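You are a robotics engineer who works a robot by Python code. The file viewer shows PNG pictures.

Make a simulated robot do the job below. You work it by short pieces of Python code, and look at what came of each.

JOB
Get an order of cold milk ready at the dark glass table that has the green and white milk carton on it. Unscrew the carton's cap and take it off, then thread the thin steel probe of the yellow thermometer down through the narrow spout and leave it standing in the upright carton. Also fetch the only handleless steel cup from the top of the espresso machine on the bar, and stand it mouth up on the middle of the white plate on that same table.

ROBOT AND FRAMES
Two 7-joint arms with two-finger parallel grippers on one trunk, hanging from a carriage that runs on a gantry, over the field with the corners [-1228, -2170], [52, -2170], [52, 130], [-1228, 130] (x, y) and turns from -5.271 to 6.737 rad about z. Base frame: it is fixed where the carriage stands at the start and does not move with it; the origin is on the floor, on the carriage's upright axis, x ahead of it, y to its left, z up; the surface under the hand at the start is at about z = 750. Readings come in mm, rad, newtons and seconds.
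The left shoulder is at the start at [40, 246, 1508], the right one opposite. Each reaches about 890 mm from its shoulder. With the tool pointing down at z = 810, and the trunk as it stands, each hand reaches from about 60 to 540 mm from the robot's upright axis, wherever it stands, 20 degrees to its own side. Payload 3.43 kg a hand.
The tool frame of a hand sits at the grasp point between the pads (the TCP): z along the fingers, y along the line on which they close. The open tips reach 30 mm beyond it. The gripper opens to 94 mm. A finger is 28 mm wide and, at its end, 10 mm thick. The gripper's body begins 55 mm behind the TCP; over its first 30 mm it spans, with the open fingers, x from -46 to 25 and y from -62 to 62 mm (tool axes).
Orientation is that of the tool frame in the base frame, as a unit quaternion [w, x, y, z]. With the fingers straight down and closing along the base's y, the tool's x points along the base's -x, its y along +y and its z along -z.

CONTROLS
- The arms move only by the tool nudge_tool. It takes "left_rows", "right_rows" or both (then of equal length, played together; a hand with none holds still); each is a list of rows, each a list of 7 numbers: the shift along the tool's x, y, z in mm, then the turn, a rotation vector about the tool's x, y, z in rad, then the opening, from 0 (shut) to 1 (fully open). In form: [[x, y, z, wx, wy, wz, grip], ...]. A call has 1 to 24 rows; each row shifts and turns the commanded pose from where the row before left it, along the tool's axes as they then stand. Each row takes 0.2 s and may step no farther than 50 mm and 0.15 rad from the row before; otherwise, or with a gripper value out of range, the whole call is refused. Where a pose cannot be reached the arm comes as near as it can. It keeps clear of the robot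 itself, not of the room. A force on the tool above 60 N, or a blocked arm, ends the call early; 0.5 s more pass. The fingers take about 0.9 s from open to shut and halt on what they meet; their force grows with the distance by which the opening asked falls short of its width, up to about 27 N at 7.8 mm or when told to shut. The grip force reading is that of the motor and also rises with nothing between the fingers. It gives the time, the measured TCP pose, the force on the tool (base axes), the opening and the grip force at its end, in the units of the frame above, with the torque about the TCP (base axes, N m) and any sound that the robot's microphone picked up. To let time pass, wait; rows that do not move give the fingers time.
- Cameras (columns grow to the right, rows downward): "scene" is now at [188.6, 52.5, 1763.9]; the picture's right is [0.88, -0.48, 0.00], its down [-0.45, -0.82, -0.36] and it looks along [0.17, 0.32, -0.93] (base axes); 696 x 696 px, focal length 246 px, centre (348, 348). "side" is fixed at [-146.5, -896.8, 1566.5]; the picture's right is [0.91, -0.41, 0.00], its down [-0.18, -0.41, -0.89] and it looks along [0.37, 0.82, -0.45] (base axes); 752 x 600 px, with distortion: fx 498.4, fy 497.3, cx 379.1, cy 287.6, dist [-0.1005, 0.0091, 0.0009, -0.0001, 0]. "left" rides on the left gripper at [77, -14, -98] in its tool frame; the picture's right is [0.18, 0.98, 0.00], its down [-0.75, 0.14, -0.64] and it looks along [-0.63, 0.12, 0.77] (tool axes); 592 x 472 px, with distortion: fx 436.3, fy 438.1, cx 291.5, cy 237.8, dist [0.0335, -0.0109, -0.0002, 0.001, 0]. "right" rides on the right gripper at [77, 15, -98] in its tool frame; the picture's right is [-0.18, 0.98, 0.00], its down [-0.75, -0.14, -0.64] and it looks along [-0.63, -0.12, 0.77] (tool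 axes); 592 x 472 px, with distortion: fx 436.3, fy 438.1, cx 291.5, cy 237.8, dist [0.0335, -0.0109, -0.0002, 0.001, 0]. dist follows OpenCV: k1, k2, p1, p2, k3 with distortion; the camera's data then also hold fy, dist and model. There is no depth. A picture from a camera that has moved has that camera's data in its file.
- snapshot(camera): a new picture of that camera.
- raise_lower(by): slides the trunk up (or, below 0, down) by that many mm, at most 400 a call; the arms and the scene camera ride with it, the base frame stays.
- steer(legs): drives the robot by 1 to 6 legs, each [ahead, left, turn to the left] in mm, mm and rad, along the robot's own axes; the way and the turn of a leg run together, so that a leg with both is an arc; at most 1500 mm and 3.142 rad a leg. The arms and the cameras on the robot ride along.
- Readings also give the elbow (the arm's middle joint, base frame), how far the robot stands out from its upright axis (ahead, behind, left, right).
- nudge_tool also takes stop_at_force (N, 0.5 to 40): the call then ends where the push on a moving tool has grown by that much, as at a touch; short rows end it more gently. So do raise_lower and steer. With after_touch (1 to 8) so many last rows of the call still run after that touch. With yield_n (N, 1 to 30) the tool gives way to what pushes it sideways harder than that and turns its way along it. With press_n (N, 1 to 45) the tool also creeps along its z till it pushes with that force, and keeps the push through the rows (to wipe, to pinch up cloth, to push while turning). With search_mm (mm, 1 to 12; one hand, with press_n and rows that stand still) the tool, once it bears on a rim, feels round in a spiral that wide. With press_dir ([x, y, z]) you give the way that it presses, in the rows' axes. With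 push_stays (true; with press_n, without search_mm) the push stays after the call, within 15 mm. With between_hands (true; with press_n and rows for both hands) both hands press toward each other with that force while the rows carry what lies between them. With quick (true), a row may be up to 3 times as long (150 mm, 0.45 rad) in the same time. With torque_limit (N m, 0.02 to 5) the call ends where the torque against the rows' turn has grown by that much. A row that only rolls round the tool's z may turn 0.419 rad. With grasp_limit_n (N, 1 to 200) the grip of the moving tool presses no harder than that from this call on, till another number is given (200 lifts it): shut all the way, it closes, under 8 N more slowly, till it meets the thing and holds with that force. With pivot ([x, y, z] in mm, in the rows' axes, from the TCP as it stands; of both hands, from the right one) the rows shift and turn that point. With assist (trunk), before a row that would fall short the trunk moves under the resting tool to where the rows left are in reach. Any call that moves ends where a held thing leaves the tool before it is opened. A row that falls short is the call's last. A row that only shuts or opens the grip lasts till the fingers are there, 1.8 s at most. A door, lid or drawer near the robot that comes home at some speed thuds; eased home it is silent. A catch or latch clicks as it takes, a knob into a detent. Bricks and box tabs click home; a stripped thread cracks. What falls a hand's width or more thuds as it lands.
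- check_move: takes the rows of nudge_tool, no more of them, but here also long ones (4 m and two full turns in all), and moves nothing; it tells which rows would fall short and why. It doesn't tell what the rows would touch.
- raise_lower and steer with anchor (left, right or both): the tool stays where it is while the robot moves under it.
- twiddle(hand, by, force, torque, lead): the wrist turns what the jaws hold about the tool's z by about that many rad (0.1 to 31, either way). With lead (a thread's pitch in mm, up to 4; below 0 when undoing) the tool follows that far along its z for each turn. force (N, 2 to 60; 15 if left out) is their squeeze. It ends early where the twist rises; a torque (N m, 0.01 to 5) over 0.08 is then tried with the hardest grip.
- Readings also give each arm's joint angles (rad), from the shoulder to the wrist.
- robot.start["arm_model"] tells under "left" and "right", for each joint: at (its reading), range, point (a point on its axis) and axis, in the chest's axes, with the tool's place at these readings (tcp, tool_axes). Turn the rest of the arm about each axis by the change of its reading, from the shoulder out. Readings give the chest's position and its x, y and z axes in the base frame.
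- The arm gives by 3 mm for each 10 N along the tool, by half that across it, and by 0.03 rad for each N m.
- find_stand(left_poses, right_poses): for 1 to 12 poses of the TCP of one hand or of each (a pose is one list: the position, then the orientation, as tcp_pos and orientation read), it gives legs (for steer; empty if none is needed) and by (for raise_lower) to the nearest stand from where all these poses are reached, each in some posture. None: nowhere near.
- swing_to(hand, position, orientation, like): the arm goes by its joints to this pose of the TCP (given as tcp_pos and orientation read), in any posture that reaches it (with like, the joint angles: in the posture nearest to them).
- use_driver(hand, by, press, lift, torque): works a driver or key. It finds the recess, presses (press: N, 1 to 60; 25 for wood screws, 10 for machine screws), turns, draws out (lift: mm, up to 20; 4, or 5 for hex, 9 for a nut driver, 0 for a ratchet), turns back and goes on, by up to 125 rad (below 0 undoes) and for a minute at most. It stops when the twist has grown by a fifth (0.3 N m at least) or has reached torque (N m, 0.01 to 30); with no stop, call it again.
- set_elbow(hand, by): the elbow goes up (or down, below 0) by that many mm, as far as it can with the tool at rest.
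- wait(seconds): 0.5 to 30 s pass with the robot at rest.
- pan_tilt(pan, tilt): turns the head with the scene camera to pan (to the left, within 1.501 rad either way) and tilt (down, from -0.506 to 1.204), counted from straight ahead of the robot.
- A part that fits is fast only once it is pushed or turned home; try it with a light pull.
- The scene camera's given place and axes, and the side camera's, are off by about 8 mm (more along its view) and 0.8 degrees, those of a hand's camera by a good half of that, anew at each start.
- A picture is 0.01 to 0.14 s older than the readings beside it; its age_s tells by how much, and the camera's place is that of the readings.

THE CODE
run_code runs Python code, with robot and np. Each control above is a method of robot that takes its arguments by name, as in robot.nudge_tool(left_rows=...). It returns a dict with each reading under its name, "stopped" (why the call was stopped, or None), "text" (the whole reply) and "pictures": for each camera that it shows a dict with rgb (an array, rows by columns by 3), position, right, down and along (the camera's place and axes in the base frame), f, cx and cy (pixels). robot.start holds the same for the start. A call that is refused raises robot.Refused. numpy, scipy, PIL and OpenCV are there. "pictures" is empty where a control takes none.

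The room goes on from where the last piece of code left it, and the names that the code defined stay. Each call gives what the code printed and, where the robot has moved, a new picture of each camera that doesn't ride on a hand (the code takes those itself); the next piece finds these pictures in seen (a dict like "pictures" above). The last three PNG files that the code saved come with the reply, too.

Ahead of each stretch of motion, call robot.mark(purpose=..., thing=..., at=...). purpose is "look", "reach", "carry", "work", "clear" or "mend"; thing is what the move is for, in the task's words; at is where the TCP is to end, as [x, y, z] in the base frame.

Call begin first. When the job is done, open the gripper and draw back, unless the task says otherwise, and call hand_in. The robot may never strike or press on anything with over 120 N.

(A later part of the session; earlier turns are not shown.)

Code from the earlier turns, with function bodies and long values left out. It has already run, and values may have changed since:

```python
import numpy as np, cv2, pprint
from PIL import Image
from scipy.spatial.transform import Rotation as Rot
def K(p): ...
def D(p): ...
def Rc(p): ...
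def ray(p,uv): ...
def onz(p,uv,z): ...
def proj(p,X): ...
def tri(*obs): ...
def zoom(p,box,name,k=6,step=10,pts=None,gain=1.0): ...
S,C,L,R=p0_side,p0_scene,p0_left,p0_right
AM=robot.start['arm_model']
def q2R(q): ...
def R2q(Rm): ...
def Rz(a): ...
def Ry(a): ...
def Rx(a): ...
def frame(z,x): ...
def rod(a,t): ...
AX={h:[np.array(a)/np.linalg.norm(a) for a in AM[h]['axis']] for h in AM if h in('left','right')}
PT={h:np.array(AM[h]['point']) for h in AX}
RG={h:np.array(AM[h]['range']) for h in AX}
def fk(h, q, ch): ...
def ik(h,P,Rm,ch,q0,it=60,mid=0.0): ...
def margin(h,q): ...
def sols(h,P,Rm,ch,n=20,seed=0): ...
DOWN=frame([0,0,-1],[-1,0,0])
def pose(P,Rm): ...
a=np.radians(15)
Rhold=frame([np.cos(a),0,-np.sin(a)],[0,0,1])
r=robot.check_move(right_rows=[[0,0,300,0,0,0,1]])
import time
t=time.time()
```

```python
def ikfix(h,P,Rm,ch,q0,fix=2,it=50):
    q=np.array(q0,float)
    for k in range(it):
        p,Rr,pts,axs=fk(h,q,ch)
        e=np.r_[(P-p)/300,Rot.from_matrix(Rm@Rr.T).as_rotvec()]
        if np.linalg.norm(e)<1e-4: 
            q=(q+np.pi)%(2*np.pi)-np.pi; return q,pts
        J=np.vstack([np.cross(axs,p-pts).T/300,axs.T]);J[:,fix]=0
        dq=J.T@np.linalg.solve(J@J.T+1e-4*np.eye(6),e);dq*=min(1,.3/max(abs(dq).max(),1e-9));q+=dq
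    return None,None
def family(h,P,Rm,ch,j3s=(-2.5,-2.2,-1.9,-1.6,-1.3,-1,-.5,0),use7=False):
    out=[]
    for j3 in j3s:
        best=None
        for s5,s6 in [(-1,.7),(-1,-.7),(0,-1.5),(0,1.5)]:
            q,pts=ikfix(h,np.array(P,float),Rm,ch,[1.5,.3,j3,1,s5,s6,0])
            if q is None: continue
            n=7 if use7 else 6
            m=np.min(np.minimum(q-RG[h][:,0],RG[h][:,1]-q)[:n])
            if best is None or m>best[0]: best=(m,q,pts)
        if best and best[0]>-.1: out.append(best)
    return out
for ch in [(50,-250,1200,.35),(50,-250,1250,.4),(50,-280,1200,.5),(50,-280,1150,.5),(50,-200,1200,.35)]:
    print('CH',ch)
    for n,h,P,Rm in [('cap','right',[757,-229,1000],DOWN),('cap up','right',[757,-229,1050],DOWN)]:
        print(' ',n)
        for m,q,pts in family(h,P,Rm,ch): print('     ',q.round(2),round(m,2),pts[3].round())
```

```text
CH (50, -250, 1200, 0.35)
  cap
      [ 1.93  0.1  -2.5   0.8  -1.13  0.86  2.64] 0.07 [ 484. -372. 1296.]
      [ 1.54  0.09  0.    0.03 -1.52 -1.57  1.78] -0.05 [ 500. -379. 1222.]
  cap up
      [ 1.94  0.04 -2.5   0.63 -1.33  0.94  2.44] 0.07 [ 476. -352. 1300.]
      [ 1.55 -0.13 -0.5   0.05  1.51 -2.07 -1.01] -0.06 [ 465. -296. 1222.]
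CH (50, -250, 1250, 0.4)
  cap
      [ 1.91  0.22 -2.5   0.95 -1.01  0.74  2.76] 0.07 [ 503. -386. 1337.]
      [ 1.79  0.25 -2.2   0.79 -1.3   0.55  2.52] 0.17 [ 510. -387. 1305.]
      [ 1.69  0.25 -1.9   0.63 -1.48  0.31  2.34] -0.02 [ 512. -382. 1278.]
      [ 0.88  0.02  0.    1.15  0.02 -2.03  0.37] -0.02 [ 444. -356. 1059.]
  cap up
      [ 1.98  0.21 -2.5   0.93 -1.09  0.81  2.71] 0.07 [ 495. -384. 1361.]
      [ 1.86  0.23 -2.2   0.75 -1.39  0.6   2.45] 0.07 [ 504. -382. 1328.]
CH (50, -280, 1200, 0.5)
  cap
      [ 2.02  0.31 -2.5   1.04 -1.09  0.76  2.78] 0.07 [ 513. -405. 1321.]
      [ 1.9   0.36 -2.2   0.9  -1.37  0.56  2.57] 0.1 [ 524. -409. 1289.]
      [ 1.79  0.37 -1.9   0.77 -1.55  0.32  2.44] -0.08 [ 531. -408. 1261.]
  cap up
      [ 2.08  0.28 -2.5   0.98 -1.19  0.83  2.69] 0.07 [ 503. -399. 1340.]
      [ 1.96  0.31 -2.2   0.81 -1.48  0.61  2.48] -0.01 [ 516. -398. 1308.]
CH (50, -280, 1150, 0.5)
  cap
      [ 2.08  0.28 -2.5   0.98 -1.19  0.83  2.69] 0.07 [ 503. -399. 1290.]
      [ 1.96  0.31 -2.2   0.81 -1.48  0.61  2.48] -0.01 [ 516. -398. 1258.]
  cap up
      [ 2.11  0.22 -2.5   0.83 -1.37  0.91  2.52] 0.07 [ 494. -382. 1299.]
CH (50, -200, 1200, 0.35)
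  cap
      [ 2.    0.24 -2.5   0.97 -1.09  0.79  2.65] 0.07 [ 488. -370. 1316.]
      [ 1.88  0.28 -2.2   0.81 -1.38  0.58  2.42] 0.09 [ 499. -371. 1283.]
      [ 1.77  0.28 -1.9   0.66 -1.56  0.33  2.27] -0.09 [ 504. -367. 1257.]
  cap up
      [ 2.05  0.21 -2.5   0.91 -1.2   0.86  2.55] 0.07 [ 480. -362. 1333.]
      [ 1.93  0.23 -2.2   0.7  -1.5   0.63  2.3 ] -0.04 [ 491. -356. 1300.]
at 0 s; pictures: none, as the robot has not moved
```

```python
a=np.radians(20)
Rhold=frame([np.cos(a),0,-np.sin(a)],[0,0,-1])
for ch in [(50,-270,1230,.42),(50,-290,1230,.45),(50,-260,1220,.38),(50,-310,1230,.5)]:
    print('CH',ch)
    for n,h,P,Rm in [('cap','right',[757,-229,1000],DOWN),('cap up','right',[757,-229,1045],DOWN),('hold','left',[748,-229,900],Rhold),('therm','right',[440,-359,783],DOWN)]:
        print(' ',n)
        for m,q,pts in family(h,P,Rm,ch,j3s=(-2.5,-2.3,-2,-1.6,-1)): print('     ',q.round(2),round(m,2),pts[3].round())
for P in ([757,-229,1000],[757,-229,1045]):
    print(robot.find_stand(right_poses=[pose(P,DOWN)])['text'])
    print(robot.find_stand(left_poses=[pose([748,-229,900],Rhold)],right_poses=[pose(P,DOWN)])['text'])
```

```text
CH (50, -270, 1230, 0.42)
  cap
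      [ 1.93  0.2  -2.5   0.92 -1.05  0.78  2.76] 0.07 [ 502. -390. 1325.]
      [ 1.85  0.22 -2.3   0.8  -1.26  0.65  2.58] 0.21 [ 508. -390. 1302.]
      [ 1.74  0.22 -2.    0.62 -1.48  0.41  2.38] -0.01 [ 511. -383. 1273.]
  cap up
      [ 1.99  0.18 -2.5   0.89 -1.13  0.84  2.69] 0.07 [ 494. -387. 1344.]
      [ 1.9   0.19 -2.3   0.74 -1.36  0.7   2.5 ] 0.11 [ 501. -383. 1320.]
  hold
      [ 1.4  -0.42 -2.3   0.77 -0.2  -0.65  2.36] -0.02 [ 318.  -56. 1158.]
      [ 1.25 -0.32 -2.    0.78 -0.03 -0.69  1.89] 0.08 [ 308.  -31. 1120.]
      [ 1.02 -0.28 -1.6   0.77  0.2  -0.65  1.26] 0.12 [ 284.  -32. 1065.]
      [ 0.73 -0.4  -1.    0.74  0.37 -0.45  0.46] 0.0 [ 246.  -84. 1017.]
  therm
      [ 1.73  0.69 -2.5   2.15 -0.78 -0.31 -3.01] 0.07 [ 519. -550. 1249.]
      [ 1.59  0.8  -2.3   2.14 -0.94 -0.35 -3.07] 0.27 [ 511. -582. 1215.]
      [ 1.37  0.9  -2.    2.13 -1.12 -0.41 -3.13] 0.35 [ 494. -613. 1171.]
      [ 1.05  0.95 -1.6   2.11 -1.32 -0.49  3.09] 0.15 [ 468. -635. 1119.]
CH (50, -290, 1230, 0.45)
  cap
      [ 1.93  0.2  -2.5   0.91 -1.05  0.78  2.78] 0.07 [ 505. -397. 1323.]
      [ 1.84  0.21 -2.3   0.79 -1.26  0.65  2.6 ] 0.2 [ 511. -396. 1301.]
      [ 1.73  0.21 -2.    0.6  -1.48  0.42  2.39] -0.02 [ 513. -387. 1272.]
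  cap up
      [ 1.98  0.18 -2.5   0.88 -1.14  0.84  2.71] 0.07 [ 498. -393. 1342.]
      [ 1.9   0.19 -2.3   0.73 -1.37  0.7   2.52] 0.1 [ 504. -388. 1318.]
  hold
      [ 1.47 -0.5  -2.5   0.76 -0.24 -0.58  2.61] -0.09 [ 313.  -87. 1175.]
      [ 1.4  -0.41 -2.3   0.77 -0.16 -0.62  2.33] -0.01 [ 311.  -64. 1158.]
      [ 1.25 -0.31 -2.    0.78 -0.01 -0.66  1.87] 0.09 [ 301.  -41. 1120.]
      [ 1.03 -0.27 -1.6   0.77  0.18 -0.61  1.27] 0.13 [ 277.  -42. 1066.]
      [ 0.74 -0.39 -1.    0.75  0.33 -0.44  0.47] 0.01 [ 241.  -93. 1017.]
  therm
      [ 1.73  0.65 -2.5   2.15 -0.77 -0.3  -2.95] 0.07 [ 529. -543. 1250.]
      [ 1.6   0.77 -2.3   2.14 -0.93 -0.34 -3.01] 0.27 [ 523. -578. 1216.]
      [ 1.37  0.87 -2.    2.12 -1.12 -0.41 -3.08] 0.34 [ 507. -610. 1170.]
      [ 1.05  0.92 -1.6   2.1  -1.33 -0.49 -3.14] 0.13 [ 482. -634. 1116.]
      [ 0.2   0.69 -1.    2.08  1.56 -2.1  -0.05] -0.1 [ 342. -638.  960.]
CH (50, -260, 1220, 0.38)
  cap
      [ 1.92  0.15 -2.5   0.86 -1.08  0.82  2.71] 0.07 [ 492. -381. 1313.]
      [ 1.83  0.15 -2.3   0.71 -1.3   0.69  2.5 ] 0.16 [ 497. -376. 1288.]
      [ 1.71  0.1  -2.    0.41 -1.54  0.44  2.24] -0.07 [ 495. -353. 1256.]
  cap up
      [ 1.97  0.12 -2.5   0.8  -1.18  0.88  2.62] 0.07 [ 485. -375. 1329.]
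      [ 1.87  0.1  -2.3   0.58 -1.44  0.74  2.37] 0.03 [ 489. -360. 1299.]
  hold
      [ 1.52 -0.49 -2.5   0.83 -0.34 -0.62  2.72] -0.09 [ 329.  -73. 1182.]
      [ 1.45 -0.39 -2.3   0.84 -0.25 -0.68  2.43] 0.01 [ 330.  -46. 1163.]
      [ 1.3  -0.28 -2.    0.86 -0.07 -0.74  1.95] 0.12 [ 322.  -16. 1122.]
      [ 1.05 -0.23 -1.6   0.85  0.19 -0.71  1.28] 0.17 [ 295.  -13. 1057.]
      [ 0.73 -0.36 -1.    0.81  0.4  -0.5   0.44] 0.04 [ 251.  -71. 1001.]
  therm
      [ 1.76  0.67 -2.5   2.16 -0.79 -0.28 -3.03] 0.07 [ 508. -554. 1248.]
      [ 1.63  0.79 -2.3   2.15 -0.95 -0.32 -3.09] 0.27 [ 500. -586. 1214.]
      [ 1.4   0.89 -2.    2.14 -1.14 -0.38  3.14] 0.33 [ 483. -616. 1168.]
      [ 1.08  0.94 -1.6   2.12 -1.34 -0.46  3.08] 0.12 [ 458. -636. 1114.]
CH (50, -310, 1230, 0.5)
  cap
      [ 1.94  0.23 -2.5   0.94 -1.05  0.77  2.82] 0.07 [ 513. -406. 1326.]
      [ 1.86  0.26 -2.3   0.83 -1.26  0.64  2.64] 0.21 [ 520. -406. 1304.]
      [ 1.75  0.26 -2.    0.66 -1.47  0.41  2.45] -0.0 [ 523. -401. 1276.]
  cap up
      [ 2.    0.22 -2.5   0.91 -1.14  0.82  2.75] 0.07 [ 506. -403. 1346.]
      [ 1.91  0.23 -2.3   0.78 -1.35  0.69  2.57] 0.11 [ 513. -400. 1323.]
      [ 1.8   0.22 -2.    0.58 -1.56  0.44  2.38] -0.1 [ 516. -390. 1295.]
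  hold
      [ 1.38 -0.43 -2.3   0.73 -0.12 -0.57  2.28] -0.03 [ 298.  -79. 1152.]
      [ 1.24 -0.34 -2.    0.73  0.   -0.59  1.84] 0.06 [ 288.  -59. 1118.]
      [ 1.03 -0.3  -1.6   0.73  0.16 -0.56  1.27] 0.1 [ 266.  -61. 1069.]
      [ 0.76 -0.41 -1.    0.71  0.28 -0.4   0.48] -0.0 [ 235. -108. 1023.]
  therm
      [ 1.73  0.65 -2.5   2.16 -0.77 -0.31 -2.89] 0.07 [ 541. -538. 1250.]
      [ 1.59  0.76 -2.3   2.15 -0.93 -0.35 -2.95] 0.27 [ 537. -572. 1215.]
      [ 1.37  0.87 -2.    2.13 -1.13 -0.41 -3.02] 0.34 [ 523. -606. 1169.]
      [ 1.05  0.92 -1.6   2.11 -1.33 -0.49 -3.08] 0.13 [ 498. -631. 1115.]
      [ 0.19  0.68 -1.    2.08  1.55 -2.09  0.02] -0.09 [ 357. -643.  959.]
legs: [[49.3, 0.0, 0.0], [0.0, 0.0, 0.524]]
by: -200.0
legs: [[49.3, -225.0, 0.0], [0.0, 0.0, 0.262]]
by: -400.0
legs: [[49.3, 0.0, 0.0], [0.0, 0.0, 0.524]]
by: -200.0
legs: [[49.3, -225.0, 0.0], [0.0, 0.0, 0.262]]
by: -400.0
at 0 s; pictures: scene, side
```

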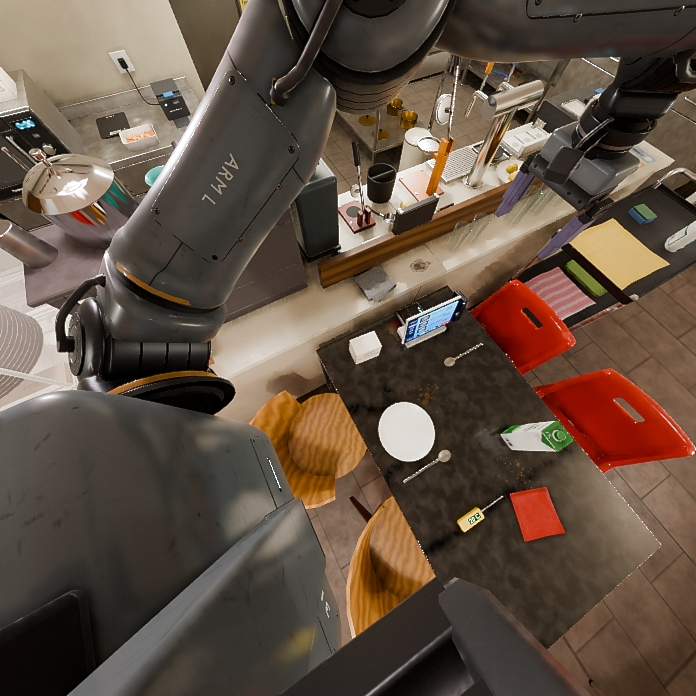

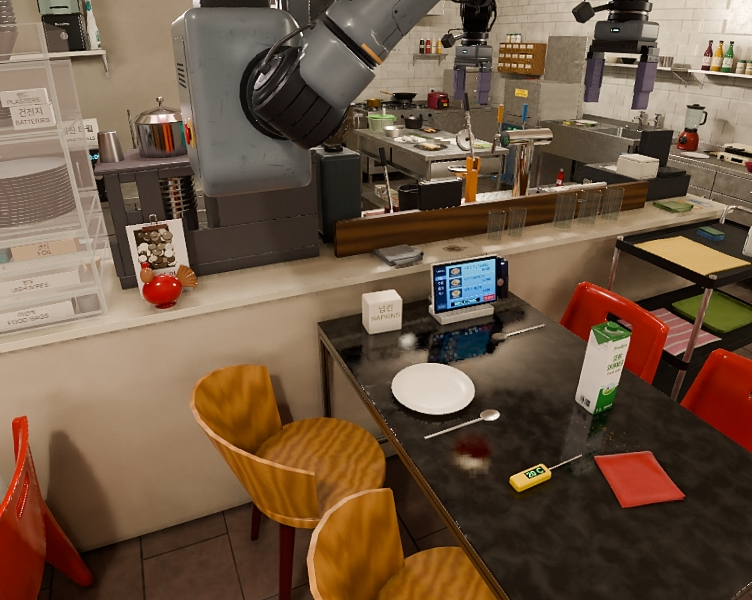

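```python
st=robot.start
def upd(r,show=True):
    global st
    if 'left_tcp_pos' in r: st=r
    if show: print(r['text'])
    return r
def cur(h): return np.array(st[h+'_tcp_pos'],float),q2R(st[h+'_orientation'])
def chest():
    ax=np.array(st['chest axes']); return tuple(st['chest position'])+(float(np.arctan2(ax[0][1],ax[0][0])),)
def leg_to(x,y,th):
    x0,y0,t0=st['robot x, y, heading'];dt=th-t0
    d=(Rz(-t0)@np.array([x-x0,y-y0,0]))[:2]
    V=np.eye(2) if abs(dt)<1e-4 else np.array([[np.sin(dt)/dt,-(1-np.cos(dt))/dt],[(1-np.cos(dt))/dt,np.sin(dt)/dt]])
    a=np.linalg.solve(V,d);return [float(a[0]),float(a[1]),float(dt)]
def snap(c,name=None):
    p=robot.snapshot(camera=c)['pictures'][c]
    if name: Image.fromarray(p['rgb']).save(name)
    return p
robot.mark(purpose='reach',thing='milk carton',at=[757,-229,1000])
lg=leg_to(49,-275,.40);print(lg)
upd(robot.steer(legs=[lg]))
p1_scene=snap('scene','a.png');p1_right=snap('right');p1_left=snap('left')
if not st['stopped']:
    upd(robot.raise_lower(by=-288),False)
    p1b_scene=snap('scene')
    upd(robot.pan_tilt(pan=-.45,tilt=.85))
p2_right=snap('right','b.png');p2_left=snap('left','c.png')
```

```text
[-5.223302362733322, -277.2889196782253, 0.401]
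clock: 2.0
left_tcp_pos: [533.9, 151.9, 1475.0]
left_orientation: [0.0, -0.198, 0.98, 0.0]
left_wrist_force: [0.6, -0.6, -0.4]
left_torque: [0.0, 0.01, 0.01]
left_grip_width: 94.1
left_grip_force: 0.1
left_joint angles: [2.257, 0.124, -2.398, 0.962, -1.459, 0.946, 2.162]
left_elbow: [234.5, 102.6, 1705.6]
right_tcp_pos: [689.2, -306.1, 1518.5]
right_orientation: [-0.001, -0.199, 0.98, 0.001]
right_wrist_force: [0.4, 0.5, -0.1]
right_torque: [0.01, 0.01, 0.0]
right_grip_width: 93.9
right_grip_force: 0.0
right_joint angles: [2.428, 0.271, -2.527, 1.121, -1.461, 0.995, 2.058]
right_elbow: [425.1, -457.8, 1740.9]
trunk travel left (down, up): [-661.0, 120.0]
robot x, y, heading: [52.0, -270.3, 0.395]
stands out: [664.0, 94.0, 350.0, 399.0]
chest position: [49.4, -268.7, 1507.8]
chest axes: [[0.9214, 0.3887, 0.0001], [-0.3887, 0.9214, 0.0001], [0.0, -0.0001, 1.0]]
head pan, tilt: [1.072, 1.201]
clock: 8.0
left_tcp_pos: [533.7, 150.3, 1189.0]
left_orientation: [0.0, -0.198, 0.98, 0.0]
left_wrist_force: [-0.1, 0.2, -0.8]
left_torque: [-0.01, 0.02, -0.02]
left_grip_width: 94.1
left_grip_force: 0.2
left_joint angles: [2.257, 0.124, -2.398, 0.96, -1.463, 0.948, 2.161]
left_elbow: [235.8, 100.2, 1417.6]
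right_tcp_pos: [690.1, -306.9, 1231.3]
right_orientation: [-0.001, -0.199, 0.98, 0.001]
right_wrist_force: [0.1, 0.3, 0.0]
right_torque: [0.01, 0.01, -0.01]
right_grip_width: 93.9
right_grip_force: 0.1
right_joint angles: [2.429, 0.269, -2.529, 1.121, -1.457, 0.998, 2.058]
right_elbow: [429.5, -455.4, 1453.5]
trunk travel left (down, up): [-373.0, 408.0]
robot x, y, heading: [46.1, -269.6, 0.398]
stands out: [663.0, 94.0, 349.0, 399.0]
chest position: [48.3, -269.4, 1219.9]
chest axes: [[0.9213, 0.3889, 0.0], [-0.3889, 0.9213, 0.0], [0.0, 0.0, 1.0]]
head pan, tilt: [-0.452, 0.848]
at 8 s; pictures: scene, side, a.png, b.png, c.png
```

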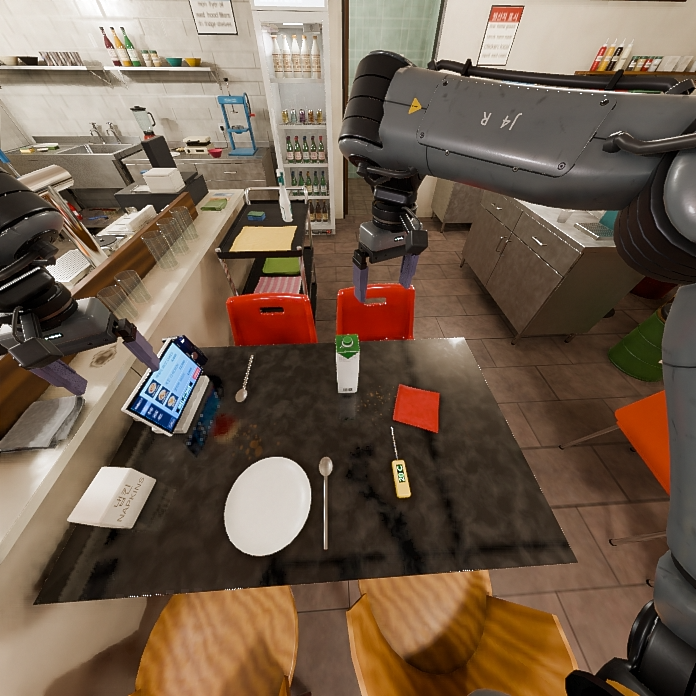

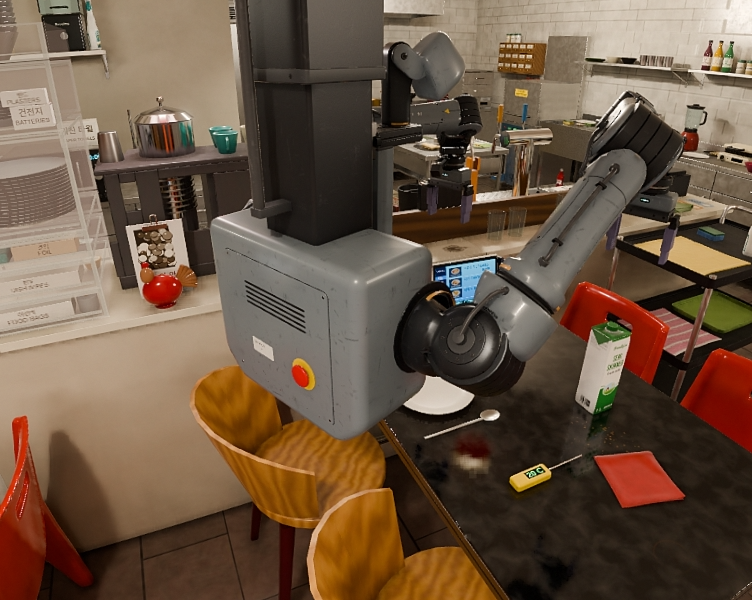

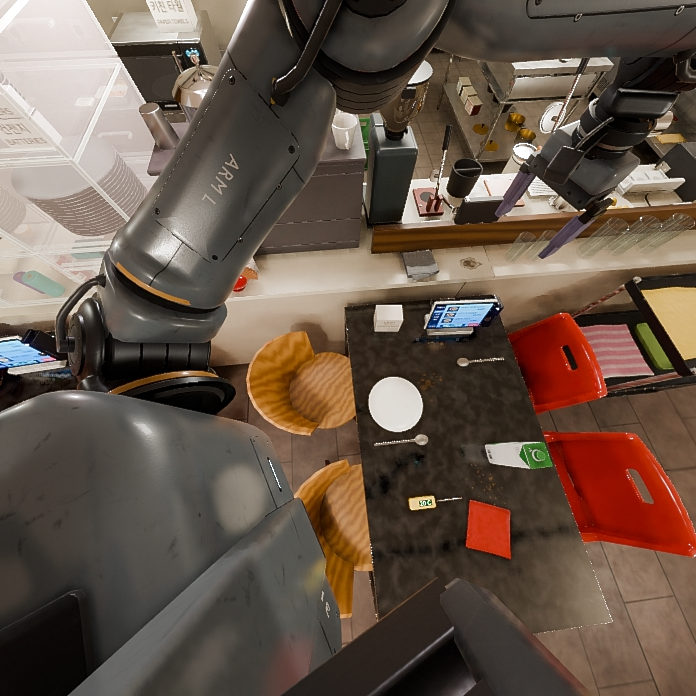

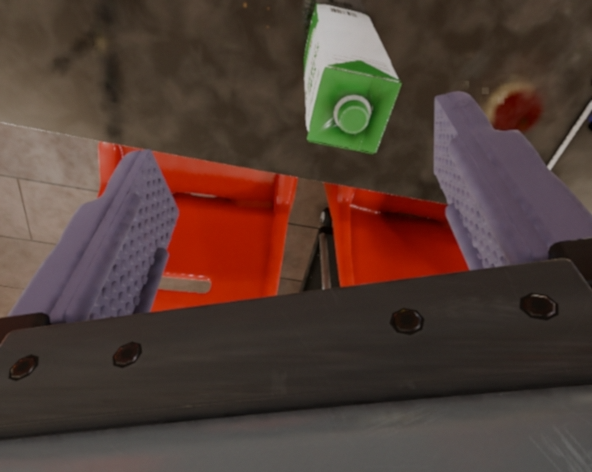

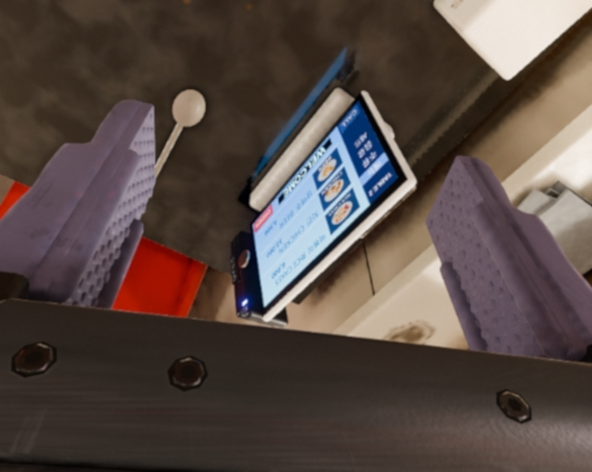

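```python
from scipy.interpolate import CubicSpline, PchipInterpolator
from scipy.spatial.transform import Slerp
p2_scene=seen['scene']
def rows_from(P0,R0,poses):
    rows=[];P,Rm=P0,R0
    for Pn,Rn,g in poses:
        rows.append([float(v) for v in np.r_[Rm.T@(Pn-P),Rot.from_matrix(Rm.T@Rn).as_rotvec(),np.clip(g,0,1)]]);P,Rm=Pn,Rn
    return rows
def ease(n,e=.6):
    t=np.arange(1,n+1)/n; return (1-e)*t+e*(3*t*t-2*t**3)
def bez(ctrl,t):
    c=[np.array(p,float) for p in ctrl]
    while len(c)>1: c=[(1-t)*a+t*b for a,b in zip(c[:-1],c[1:])]
    return c[0]
def path(h,ctrl,R1,g0,g1,n,rs=(0,1),start=None,Rfun=None,e=.6):
    P0,R0=start or cur(h);sl=Slerp([0,1],Rot.from_matrix([R0,R1]));out=[]
    for t in ease(n,e):
        u=float(np.clip((t-rs[0])/(rs[1]-rs[0]),0,1))
        out.append((bez([P0]+list(ctrl),t),Rfun(u) if Rfun else sl(u).as_matrix(),g0+(g1-g0)*t))
    return out
def mk(h,poses):
    rows=rows_from(*cur(h),poses);a=np.array(rows)
    print(h,len(rows),'max step',np.linalg.norm(a[:,:3],axis=1).max().round(1),np.linalg.norm(a[:,3:6],axis=1).max().round(3))
    return rows
def sim(h,poses,q=None,ch=None,every=3,mid=.05):
    q=np.array(st[h+'_joint angles']) if q is None else q;ch=ch or chest()
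    for i,(P,Rm,g) in enumerate(poses):
        q,e,a,pts=ik(h,P,Rm,ch,q,14,mid)
        if i%every==0 or i==len(poses)-1 or e>2: print(i,P.round(),q.round(2),'err',round(e,1),round(a,3),'elb',pts[3].round(),'w',pts[5].round())
    return q
zoom(p2_right,(290,0,420,165),'a.png',6)
zoom(p2_scene,(320,325,380,400),'b.png',12)
a=np.radians(20);Rhold=frame([np.cos(a),0,-np.sin(a)],[0,0,-1]);Phold=np.array([750,-229,900.])
pl=path('left',[[540,-150,1020],Phold-100*Rhold[:,2]],Rhold,1,1,14)
pr=path('right',[[750,-235,1160],[757,-229,1045]],Rz(.4)@DOWN,1,.55,14)
rl,rr=mk('left',pl),mk('right',pr)
sim('left',pl);sim('right',pr)
print(robot.check_move(left_rows=rl+[[0,0,100,0,0,0,1]],right_rows=rr+[[0,0,45,0,0,0,.55]])['text'])
```

```text
left 14 max step 47.8 0.118
right 14 max step 19.7 0.0
0 [ 534.  128. 1177.] [ 2.26  0.21 -2.25  1.12 -1.41  0.79  2.31] err 0.0 0.0 elb [ 223.  121. 1418.] w [ 526.  127. 1366.]
3 [ 543.   22. 1115.] [ 2.15  0.32 -1.95  1.58 -1.22  0.3   2.76] err 0.0 0.0 elb [ 219.  157. 1391.] w [ 490.   14. 1297.]
6 [ 567.  -95. 1041.] [ 1.93  0.18 -1.85  1.74 -1.12 -0.27  2.95] err 0.0 0.0 elb [ 273.  125. 1332.] w [ 459. -107. 1196.]
9 [ 608. -180.  979.] [ 1.63  0.01 -1.82  1.62 -0.95 -0.83  2.73] err 0.0 0.0 elb [ 312.   81. 1232.] w [ 455. -189. 1091.]
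12 [ 648. -223.  941.] [ 1.5  -0.08 -1.99  1.46 -0.36 -1.03  2.27] err 0.0 0.0 elb [ 318.   51. 1184.] w [ 472. -224. 1014.]
13 [ 656. -229.  934.] [ 1.48 -0.11 -2.04  1.41 -0.23 -1.03  2.18] err 0.0 0.0 elb [ 319.   43. 1176.] w [ 477. -229.  999.]
0 [ 694. -302. 1226.] [ 2.41  0.25 -2.54  1.09 -1.45  1.01  2.05] err 0.0 0.0 elb [ 430. -447. 1449.] w [ 695. -302. 1416.]
3 [ 715. -277. 1196.] [ 2.3   0.19 -2.55  0.97 -1.4   1.02  2.07] err 0.0 0.0 elb [ 445. -419. 1425.] w [ 716. -277. 1386.]
6 [ 737. -251. 1149.] [ 2.16  0.13 -2.55  0.85 -1.35  1.01  2.09] err 0.0 0.0 elb [ 463. -391. 1388.] w [ 737. -252. 1339.]
9 [ 751. -235. 1096.] [ 2.04  0.11 -2.51  0.76 -1.31  0.94  2.12] err 0.0 0.0 elb [ 477. -375. 1349.] w [ 751. -235. 1286.]
12 [ 756. -230. 1054.] [ 1.94  0.12 -2.43  0.71 -1.31  0.85  2.12] err 0.0 0.0 elb [ 487. -372. 1321.] w [ 756. -230. 1244.]
13 [ 757. -229. 1045.] [ 1.92  0.12 -2.41  0.7  -1.31  0.82  2.11] err 0.0 0.0 elb [ 489. -372. 1315.] w [ 757. -229. 1235.]
every row is in reach
at 8 s; pictures: scene, side, a.png, b.png
```

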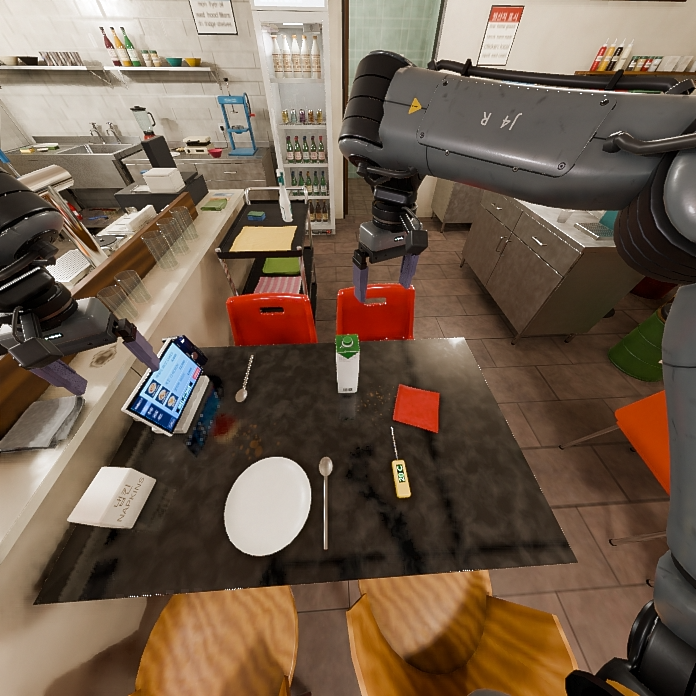

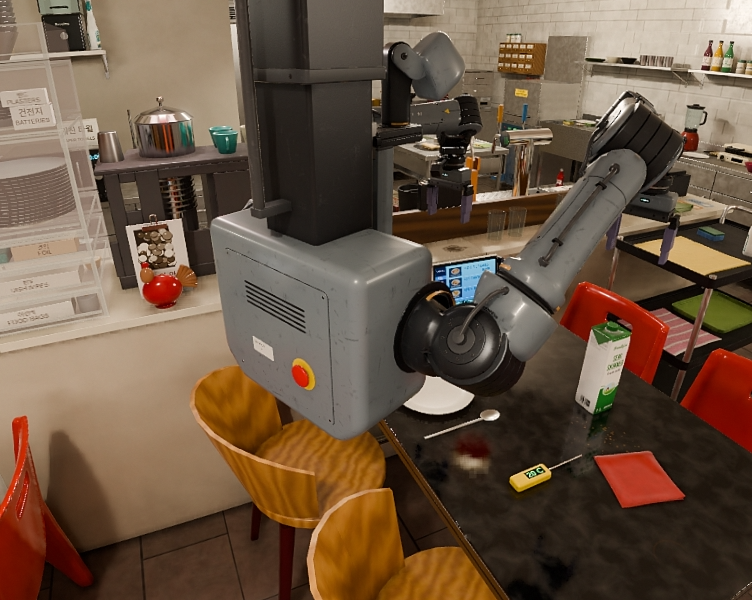

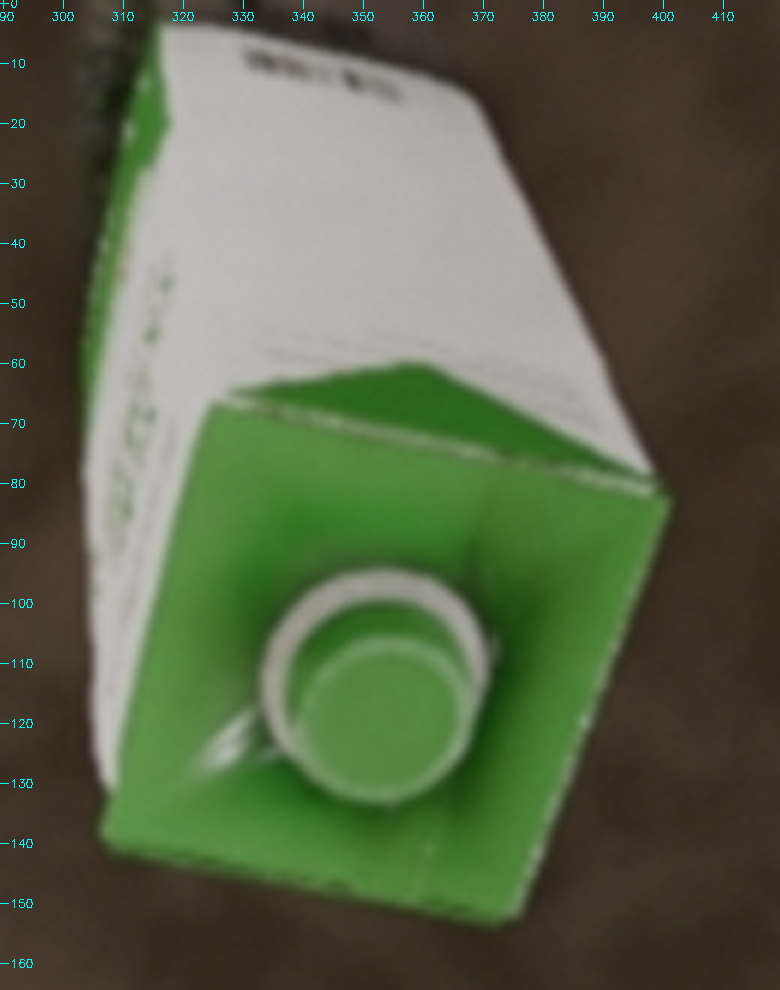

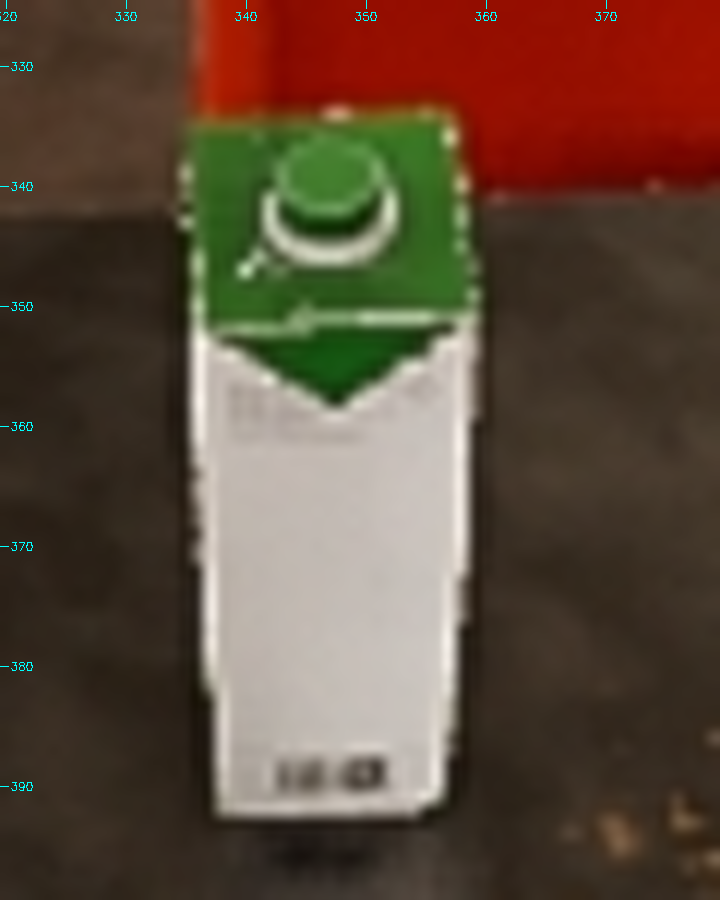

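```python
print(tri((p2_right,(353.6,119.2)),(p0_right,(347,91.5)),(p2_scene,(346.8,339)),(C,(561,434.7)),(S,(612.5,324))))
print(onz(p2_right,(353.6,119.2),985),onz(p0_right,(347,91.5),985))
pl=path('left',[[540,-150,1020],Phold-100*Rhold[:,2]],Rhold,1,1,15,rs=(0,.82))
pr=path('right',[[750,-235,1160],[757,-229,1045]],Rz(.2)@DOWN,1,.55,15)
rl,rr=mk('left',pl),mk('right',pr)
c=robot.check_move(left_rows=rl,right_rows=rr)['text'];print(c)
if c.startswith('every'):
    robot.mark(purpose='reach',thing='milk carton and its cap',at=[757,-229,1045])
    r=upd(robot.nudge_tool(left_rows=rl,right_rows=rr));print(r['pictures'].keys())
    p3_right=snap('right','b.png');p3_left=snap('left','c.png');st3=st
```

```text
(array([ 757.142, -231.9  ,  986.938]), [6.2, 1.2, 8.3, 3.2, 9.6])
[ 756.991 -237.829  985.   ] [ 758.674 -232.715  985.   ]
left 15 max step 44.6 0.135
right 15 max step 18.4 0.017
every row is in reach
clock: 11.6
left_tcp_pos: [657.4, -229.1, 933.9]
left_orientation: [0.575, 0.0, 0.818, 0.0]
left_wrist_force: [-1.1, -0.8, -0.7]
left_torque: [-0.02, 0.01, 0.01]
left_grip_width: 94.1
left_grip_force: 0.0
left_joint angles: [1.564, -0.162, -2.122, 1.407, -0.319, -1.009, 2.384]
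left_elbow: [326.3, 25.7, 1203.5]
right_tcp_pos: [756.9, -229.5, 1044.5]
right_orientation: [0.0, -0.103, 0.995, -0.002]
right_wrist_force: [0.5, 0.0, 0.7]
right_torque: [-0.03, -0.01, 0.02]
right_grip_width: 51.9
right_grip_force: 0.1
right_joint angles: [1.951, 0.124, -2.463, 0.764, -1.243, 0.853, 2.375]
right_elbow: [488.4, -376.9, 1323.2]
left joints allow a turn about the tool's z of: [5.934, -2.793]
right joints allow a turn about the tool's z of: [0.698, -5.411]
trunk travel left (down, up): [-373.0, 408.0]
robot x, y, heading: [46.1, -269.6, 0.398]
stands out: [722.0, 94.0, 312.0, 349.0]
chest position: [48.3, -269.4, 1219.8]
chest axes: [[0.9213, 0.3889, 0.0], [-0.3889, 0.9213, 0.0], [0.0, -0.0001, 1.0]]
head pan, tilt: [-0.452, 0.848]
dict_keys([])
at 12 s; pictures: scene, side, b.png, c.png
```

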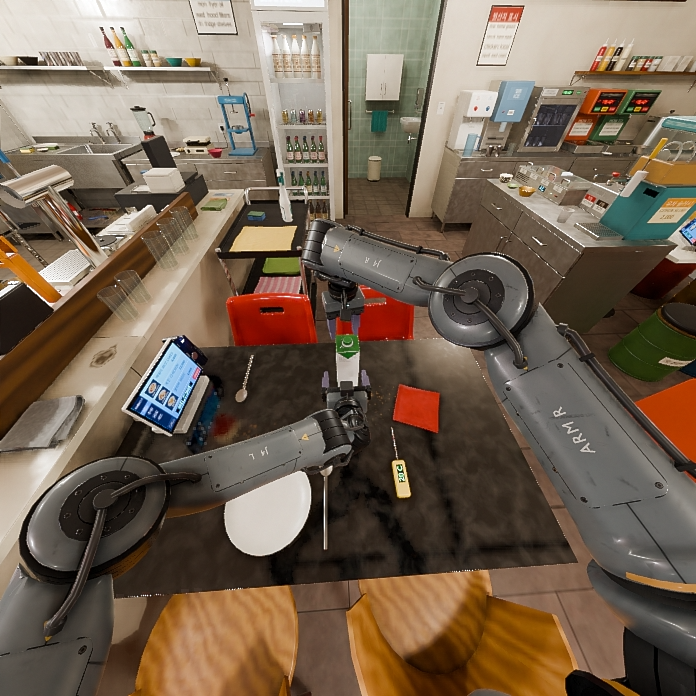

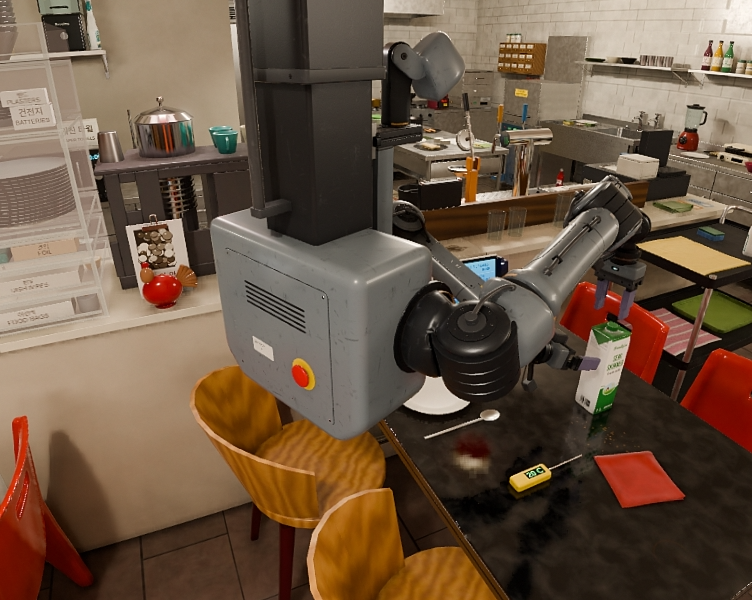

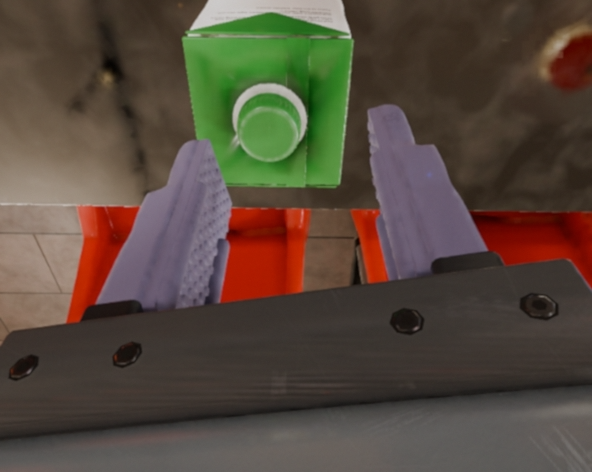

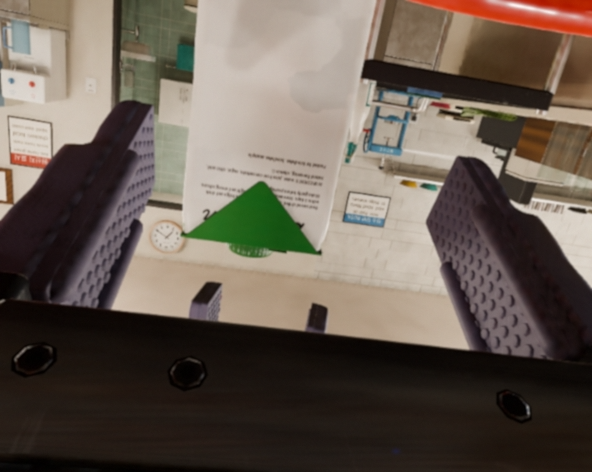

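```python
def toolpts(h,pts,s=None):
    s=s or st;return np.array(s[h+'_tcp_pos'])+np.array(pts,float)@q2R(s[h+'_orientation']).T
w=st['right_grip_width']/2
tp=toolpts('right',[[x,y,30] for x in(-10,0,10) for y in(-w,w)]+[[0,0,z] for z in (0,30,58,76)])
zoom(p3_right,(160,0,440,230),'a.png',4,20,proj(p3_right,tp))
w=47
tl=toolpts('left',[[x,y,30] for x in(-10,0,10) for y in(-w,w)])
zoom(p3_left,(90,70,510,350),'b.png',3,20,proj(p3_left,np.r_[tl,tp,[[723,-196,968],[723,-262,968]]]),gain=1.4)
tp2=np.array([690.1,-306.9,1231.3])+np.array([[x,y,30] for x in(-10,0,10) for y in(-47,47)])@q2R([-0.001,-0.199,0.98,0.001]).T
zoom(p2_right,(90,70,510,270),'c.png',3,20,proj(p2_right,tp2),gain=1.2)
```

```text
at 12 s; pictures: a.png, b.png, c.png
```

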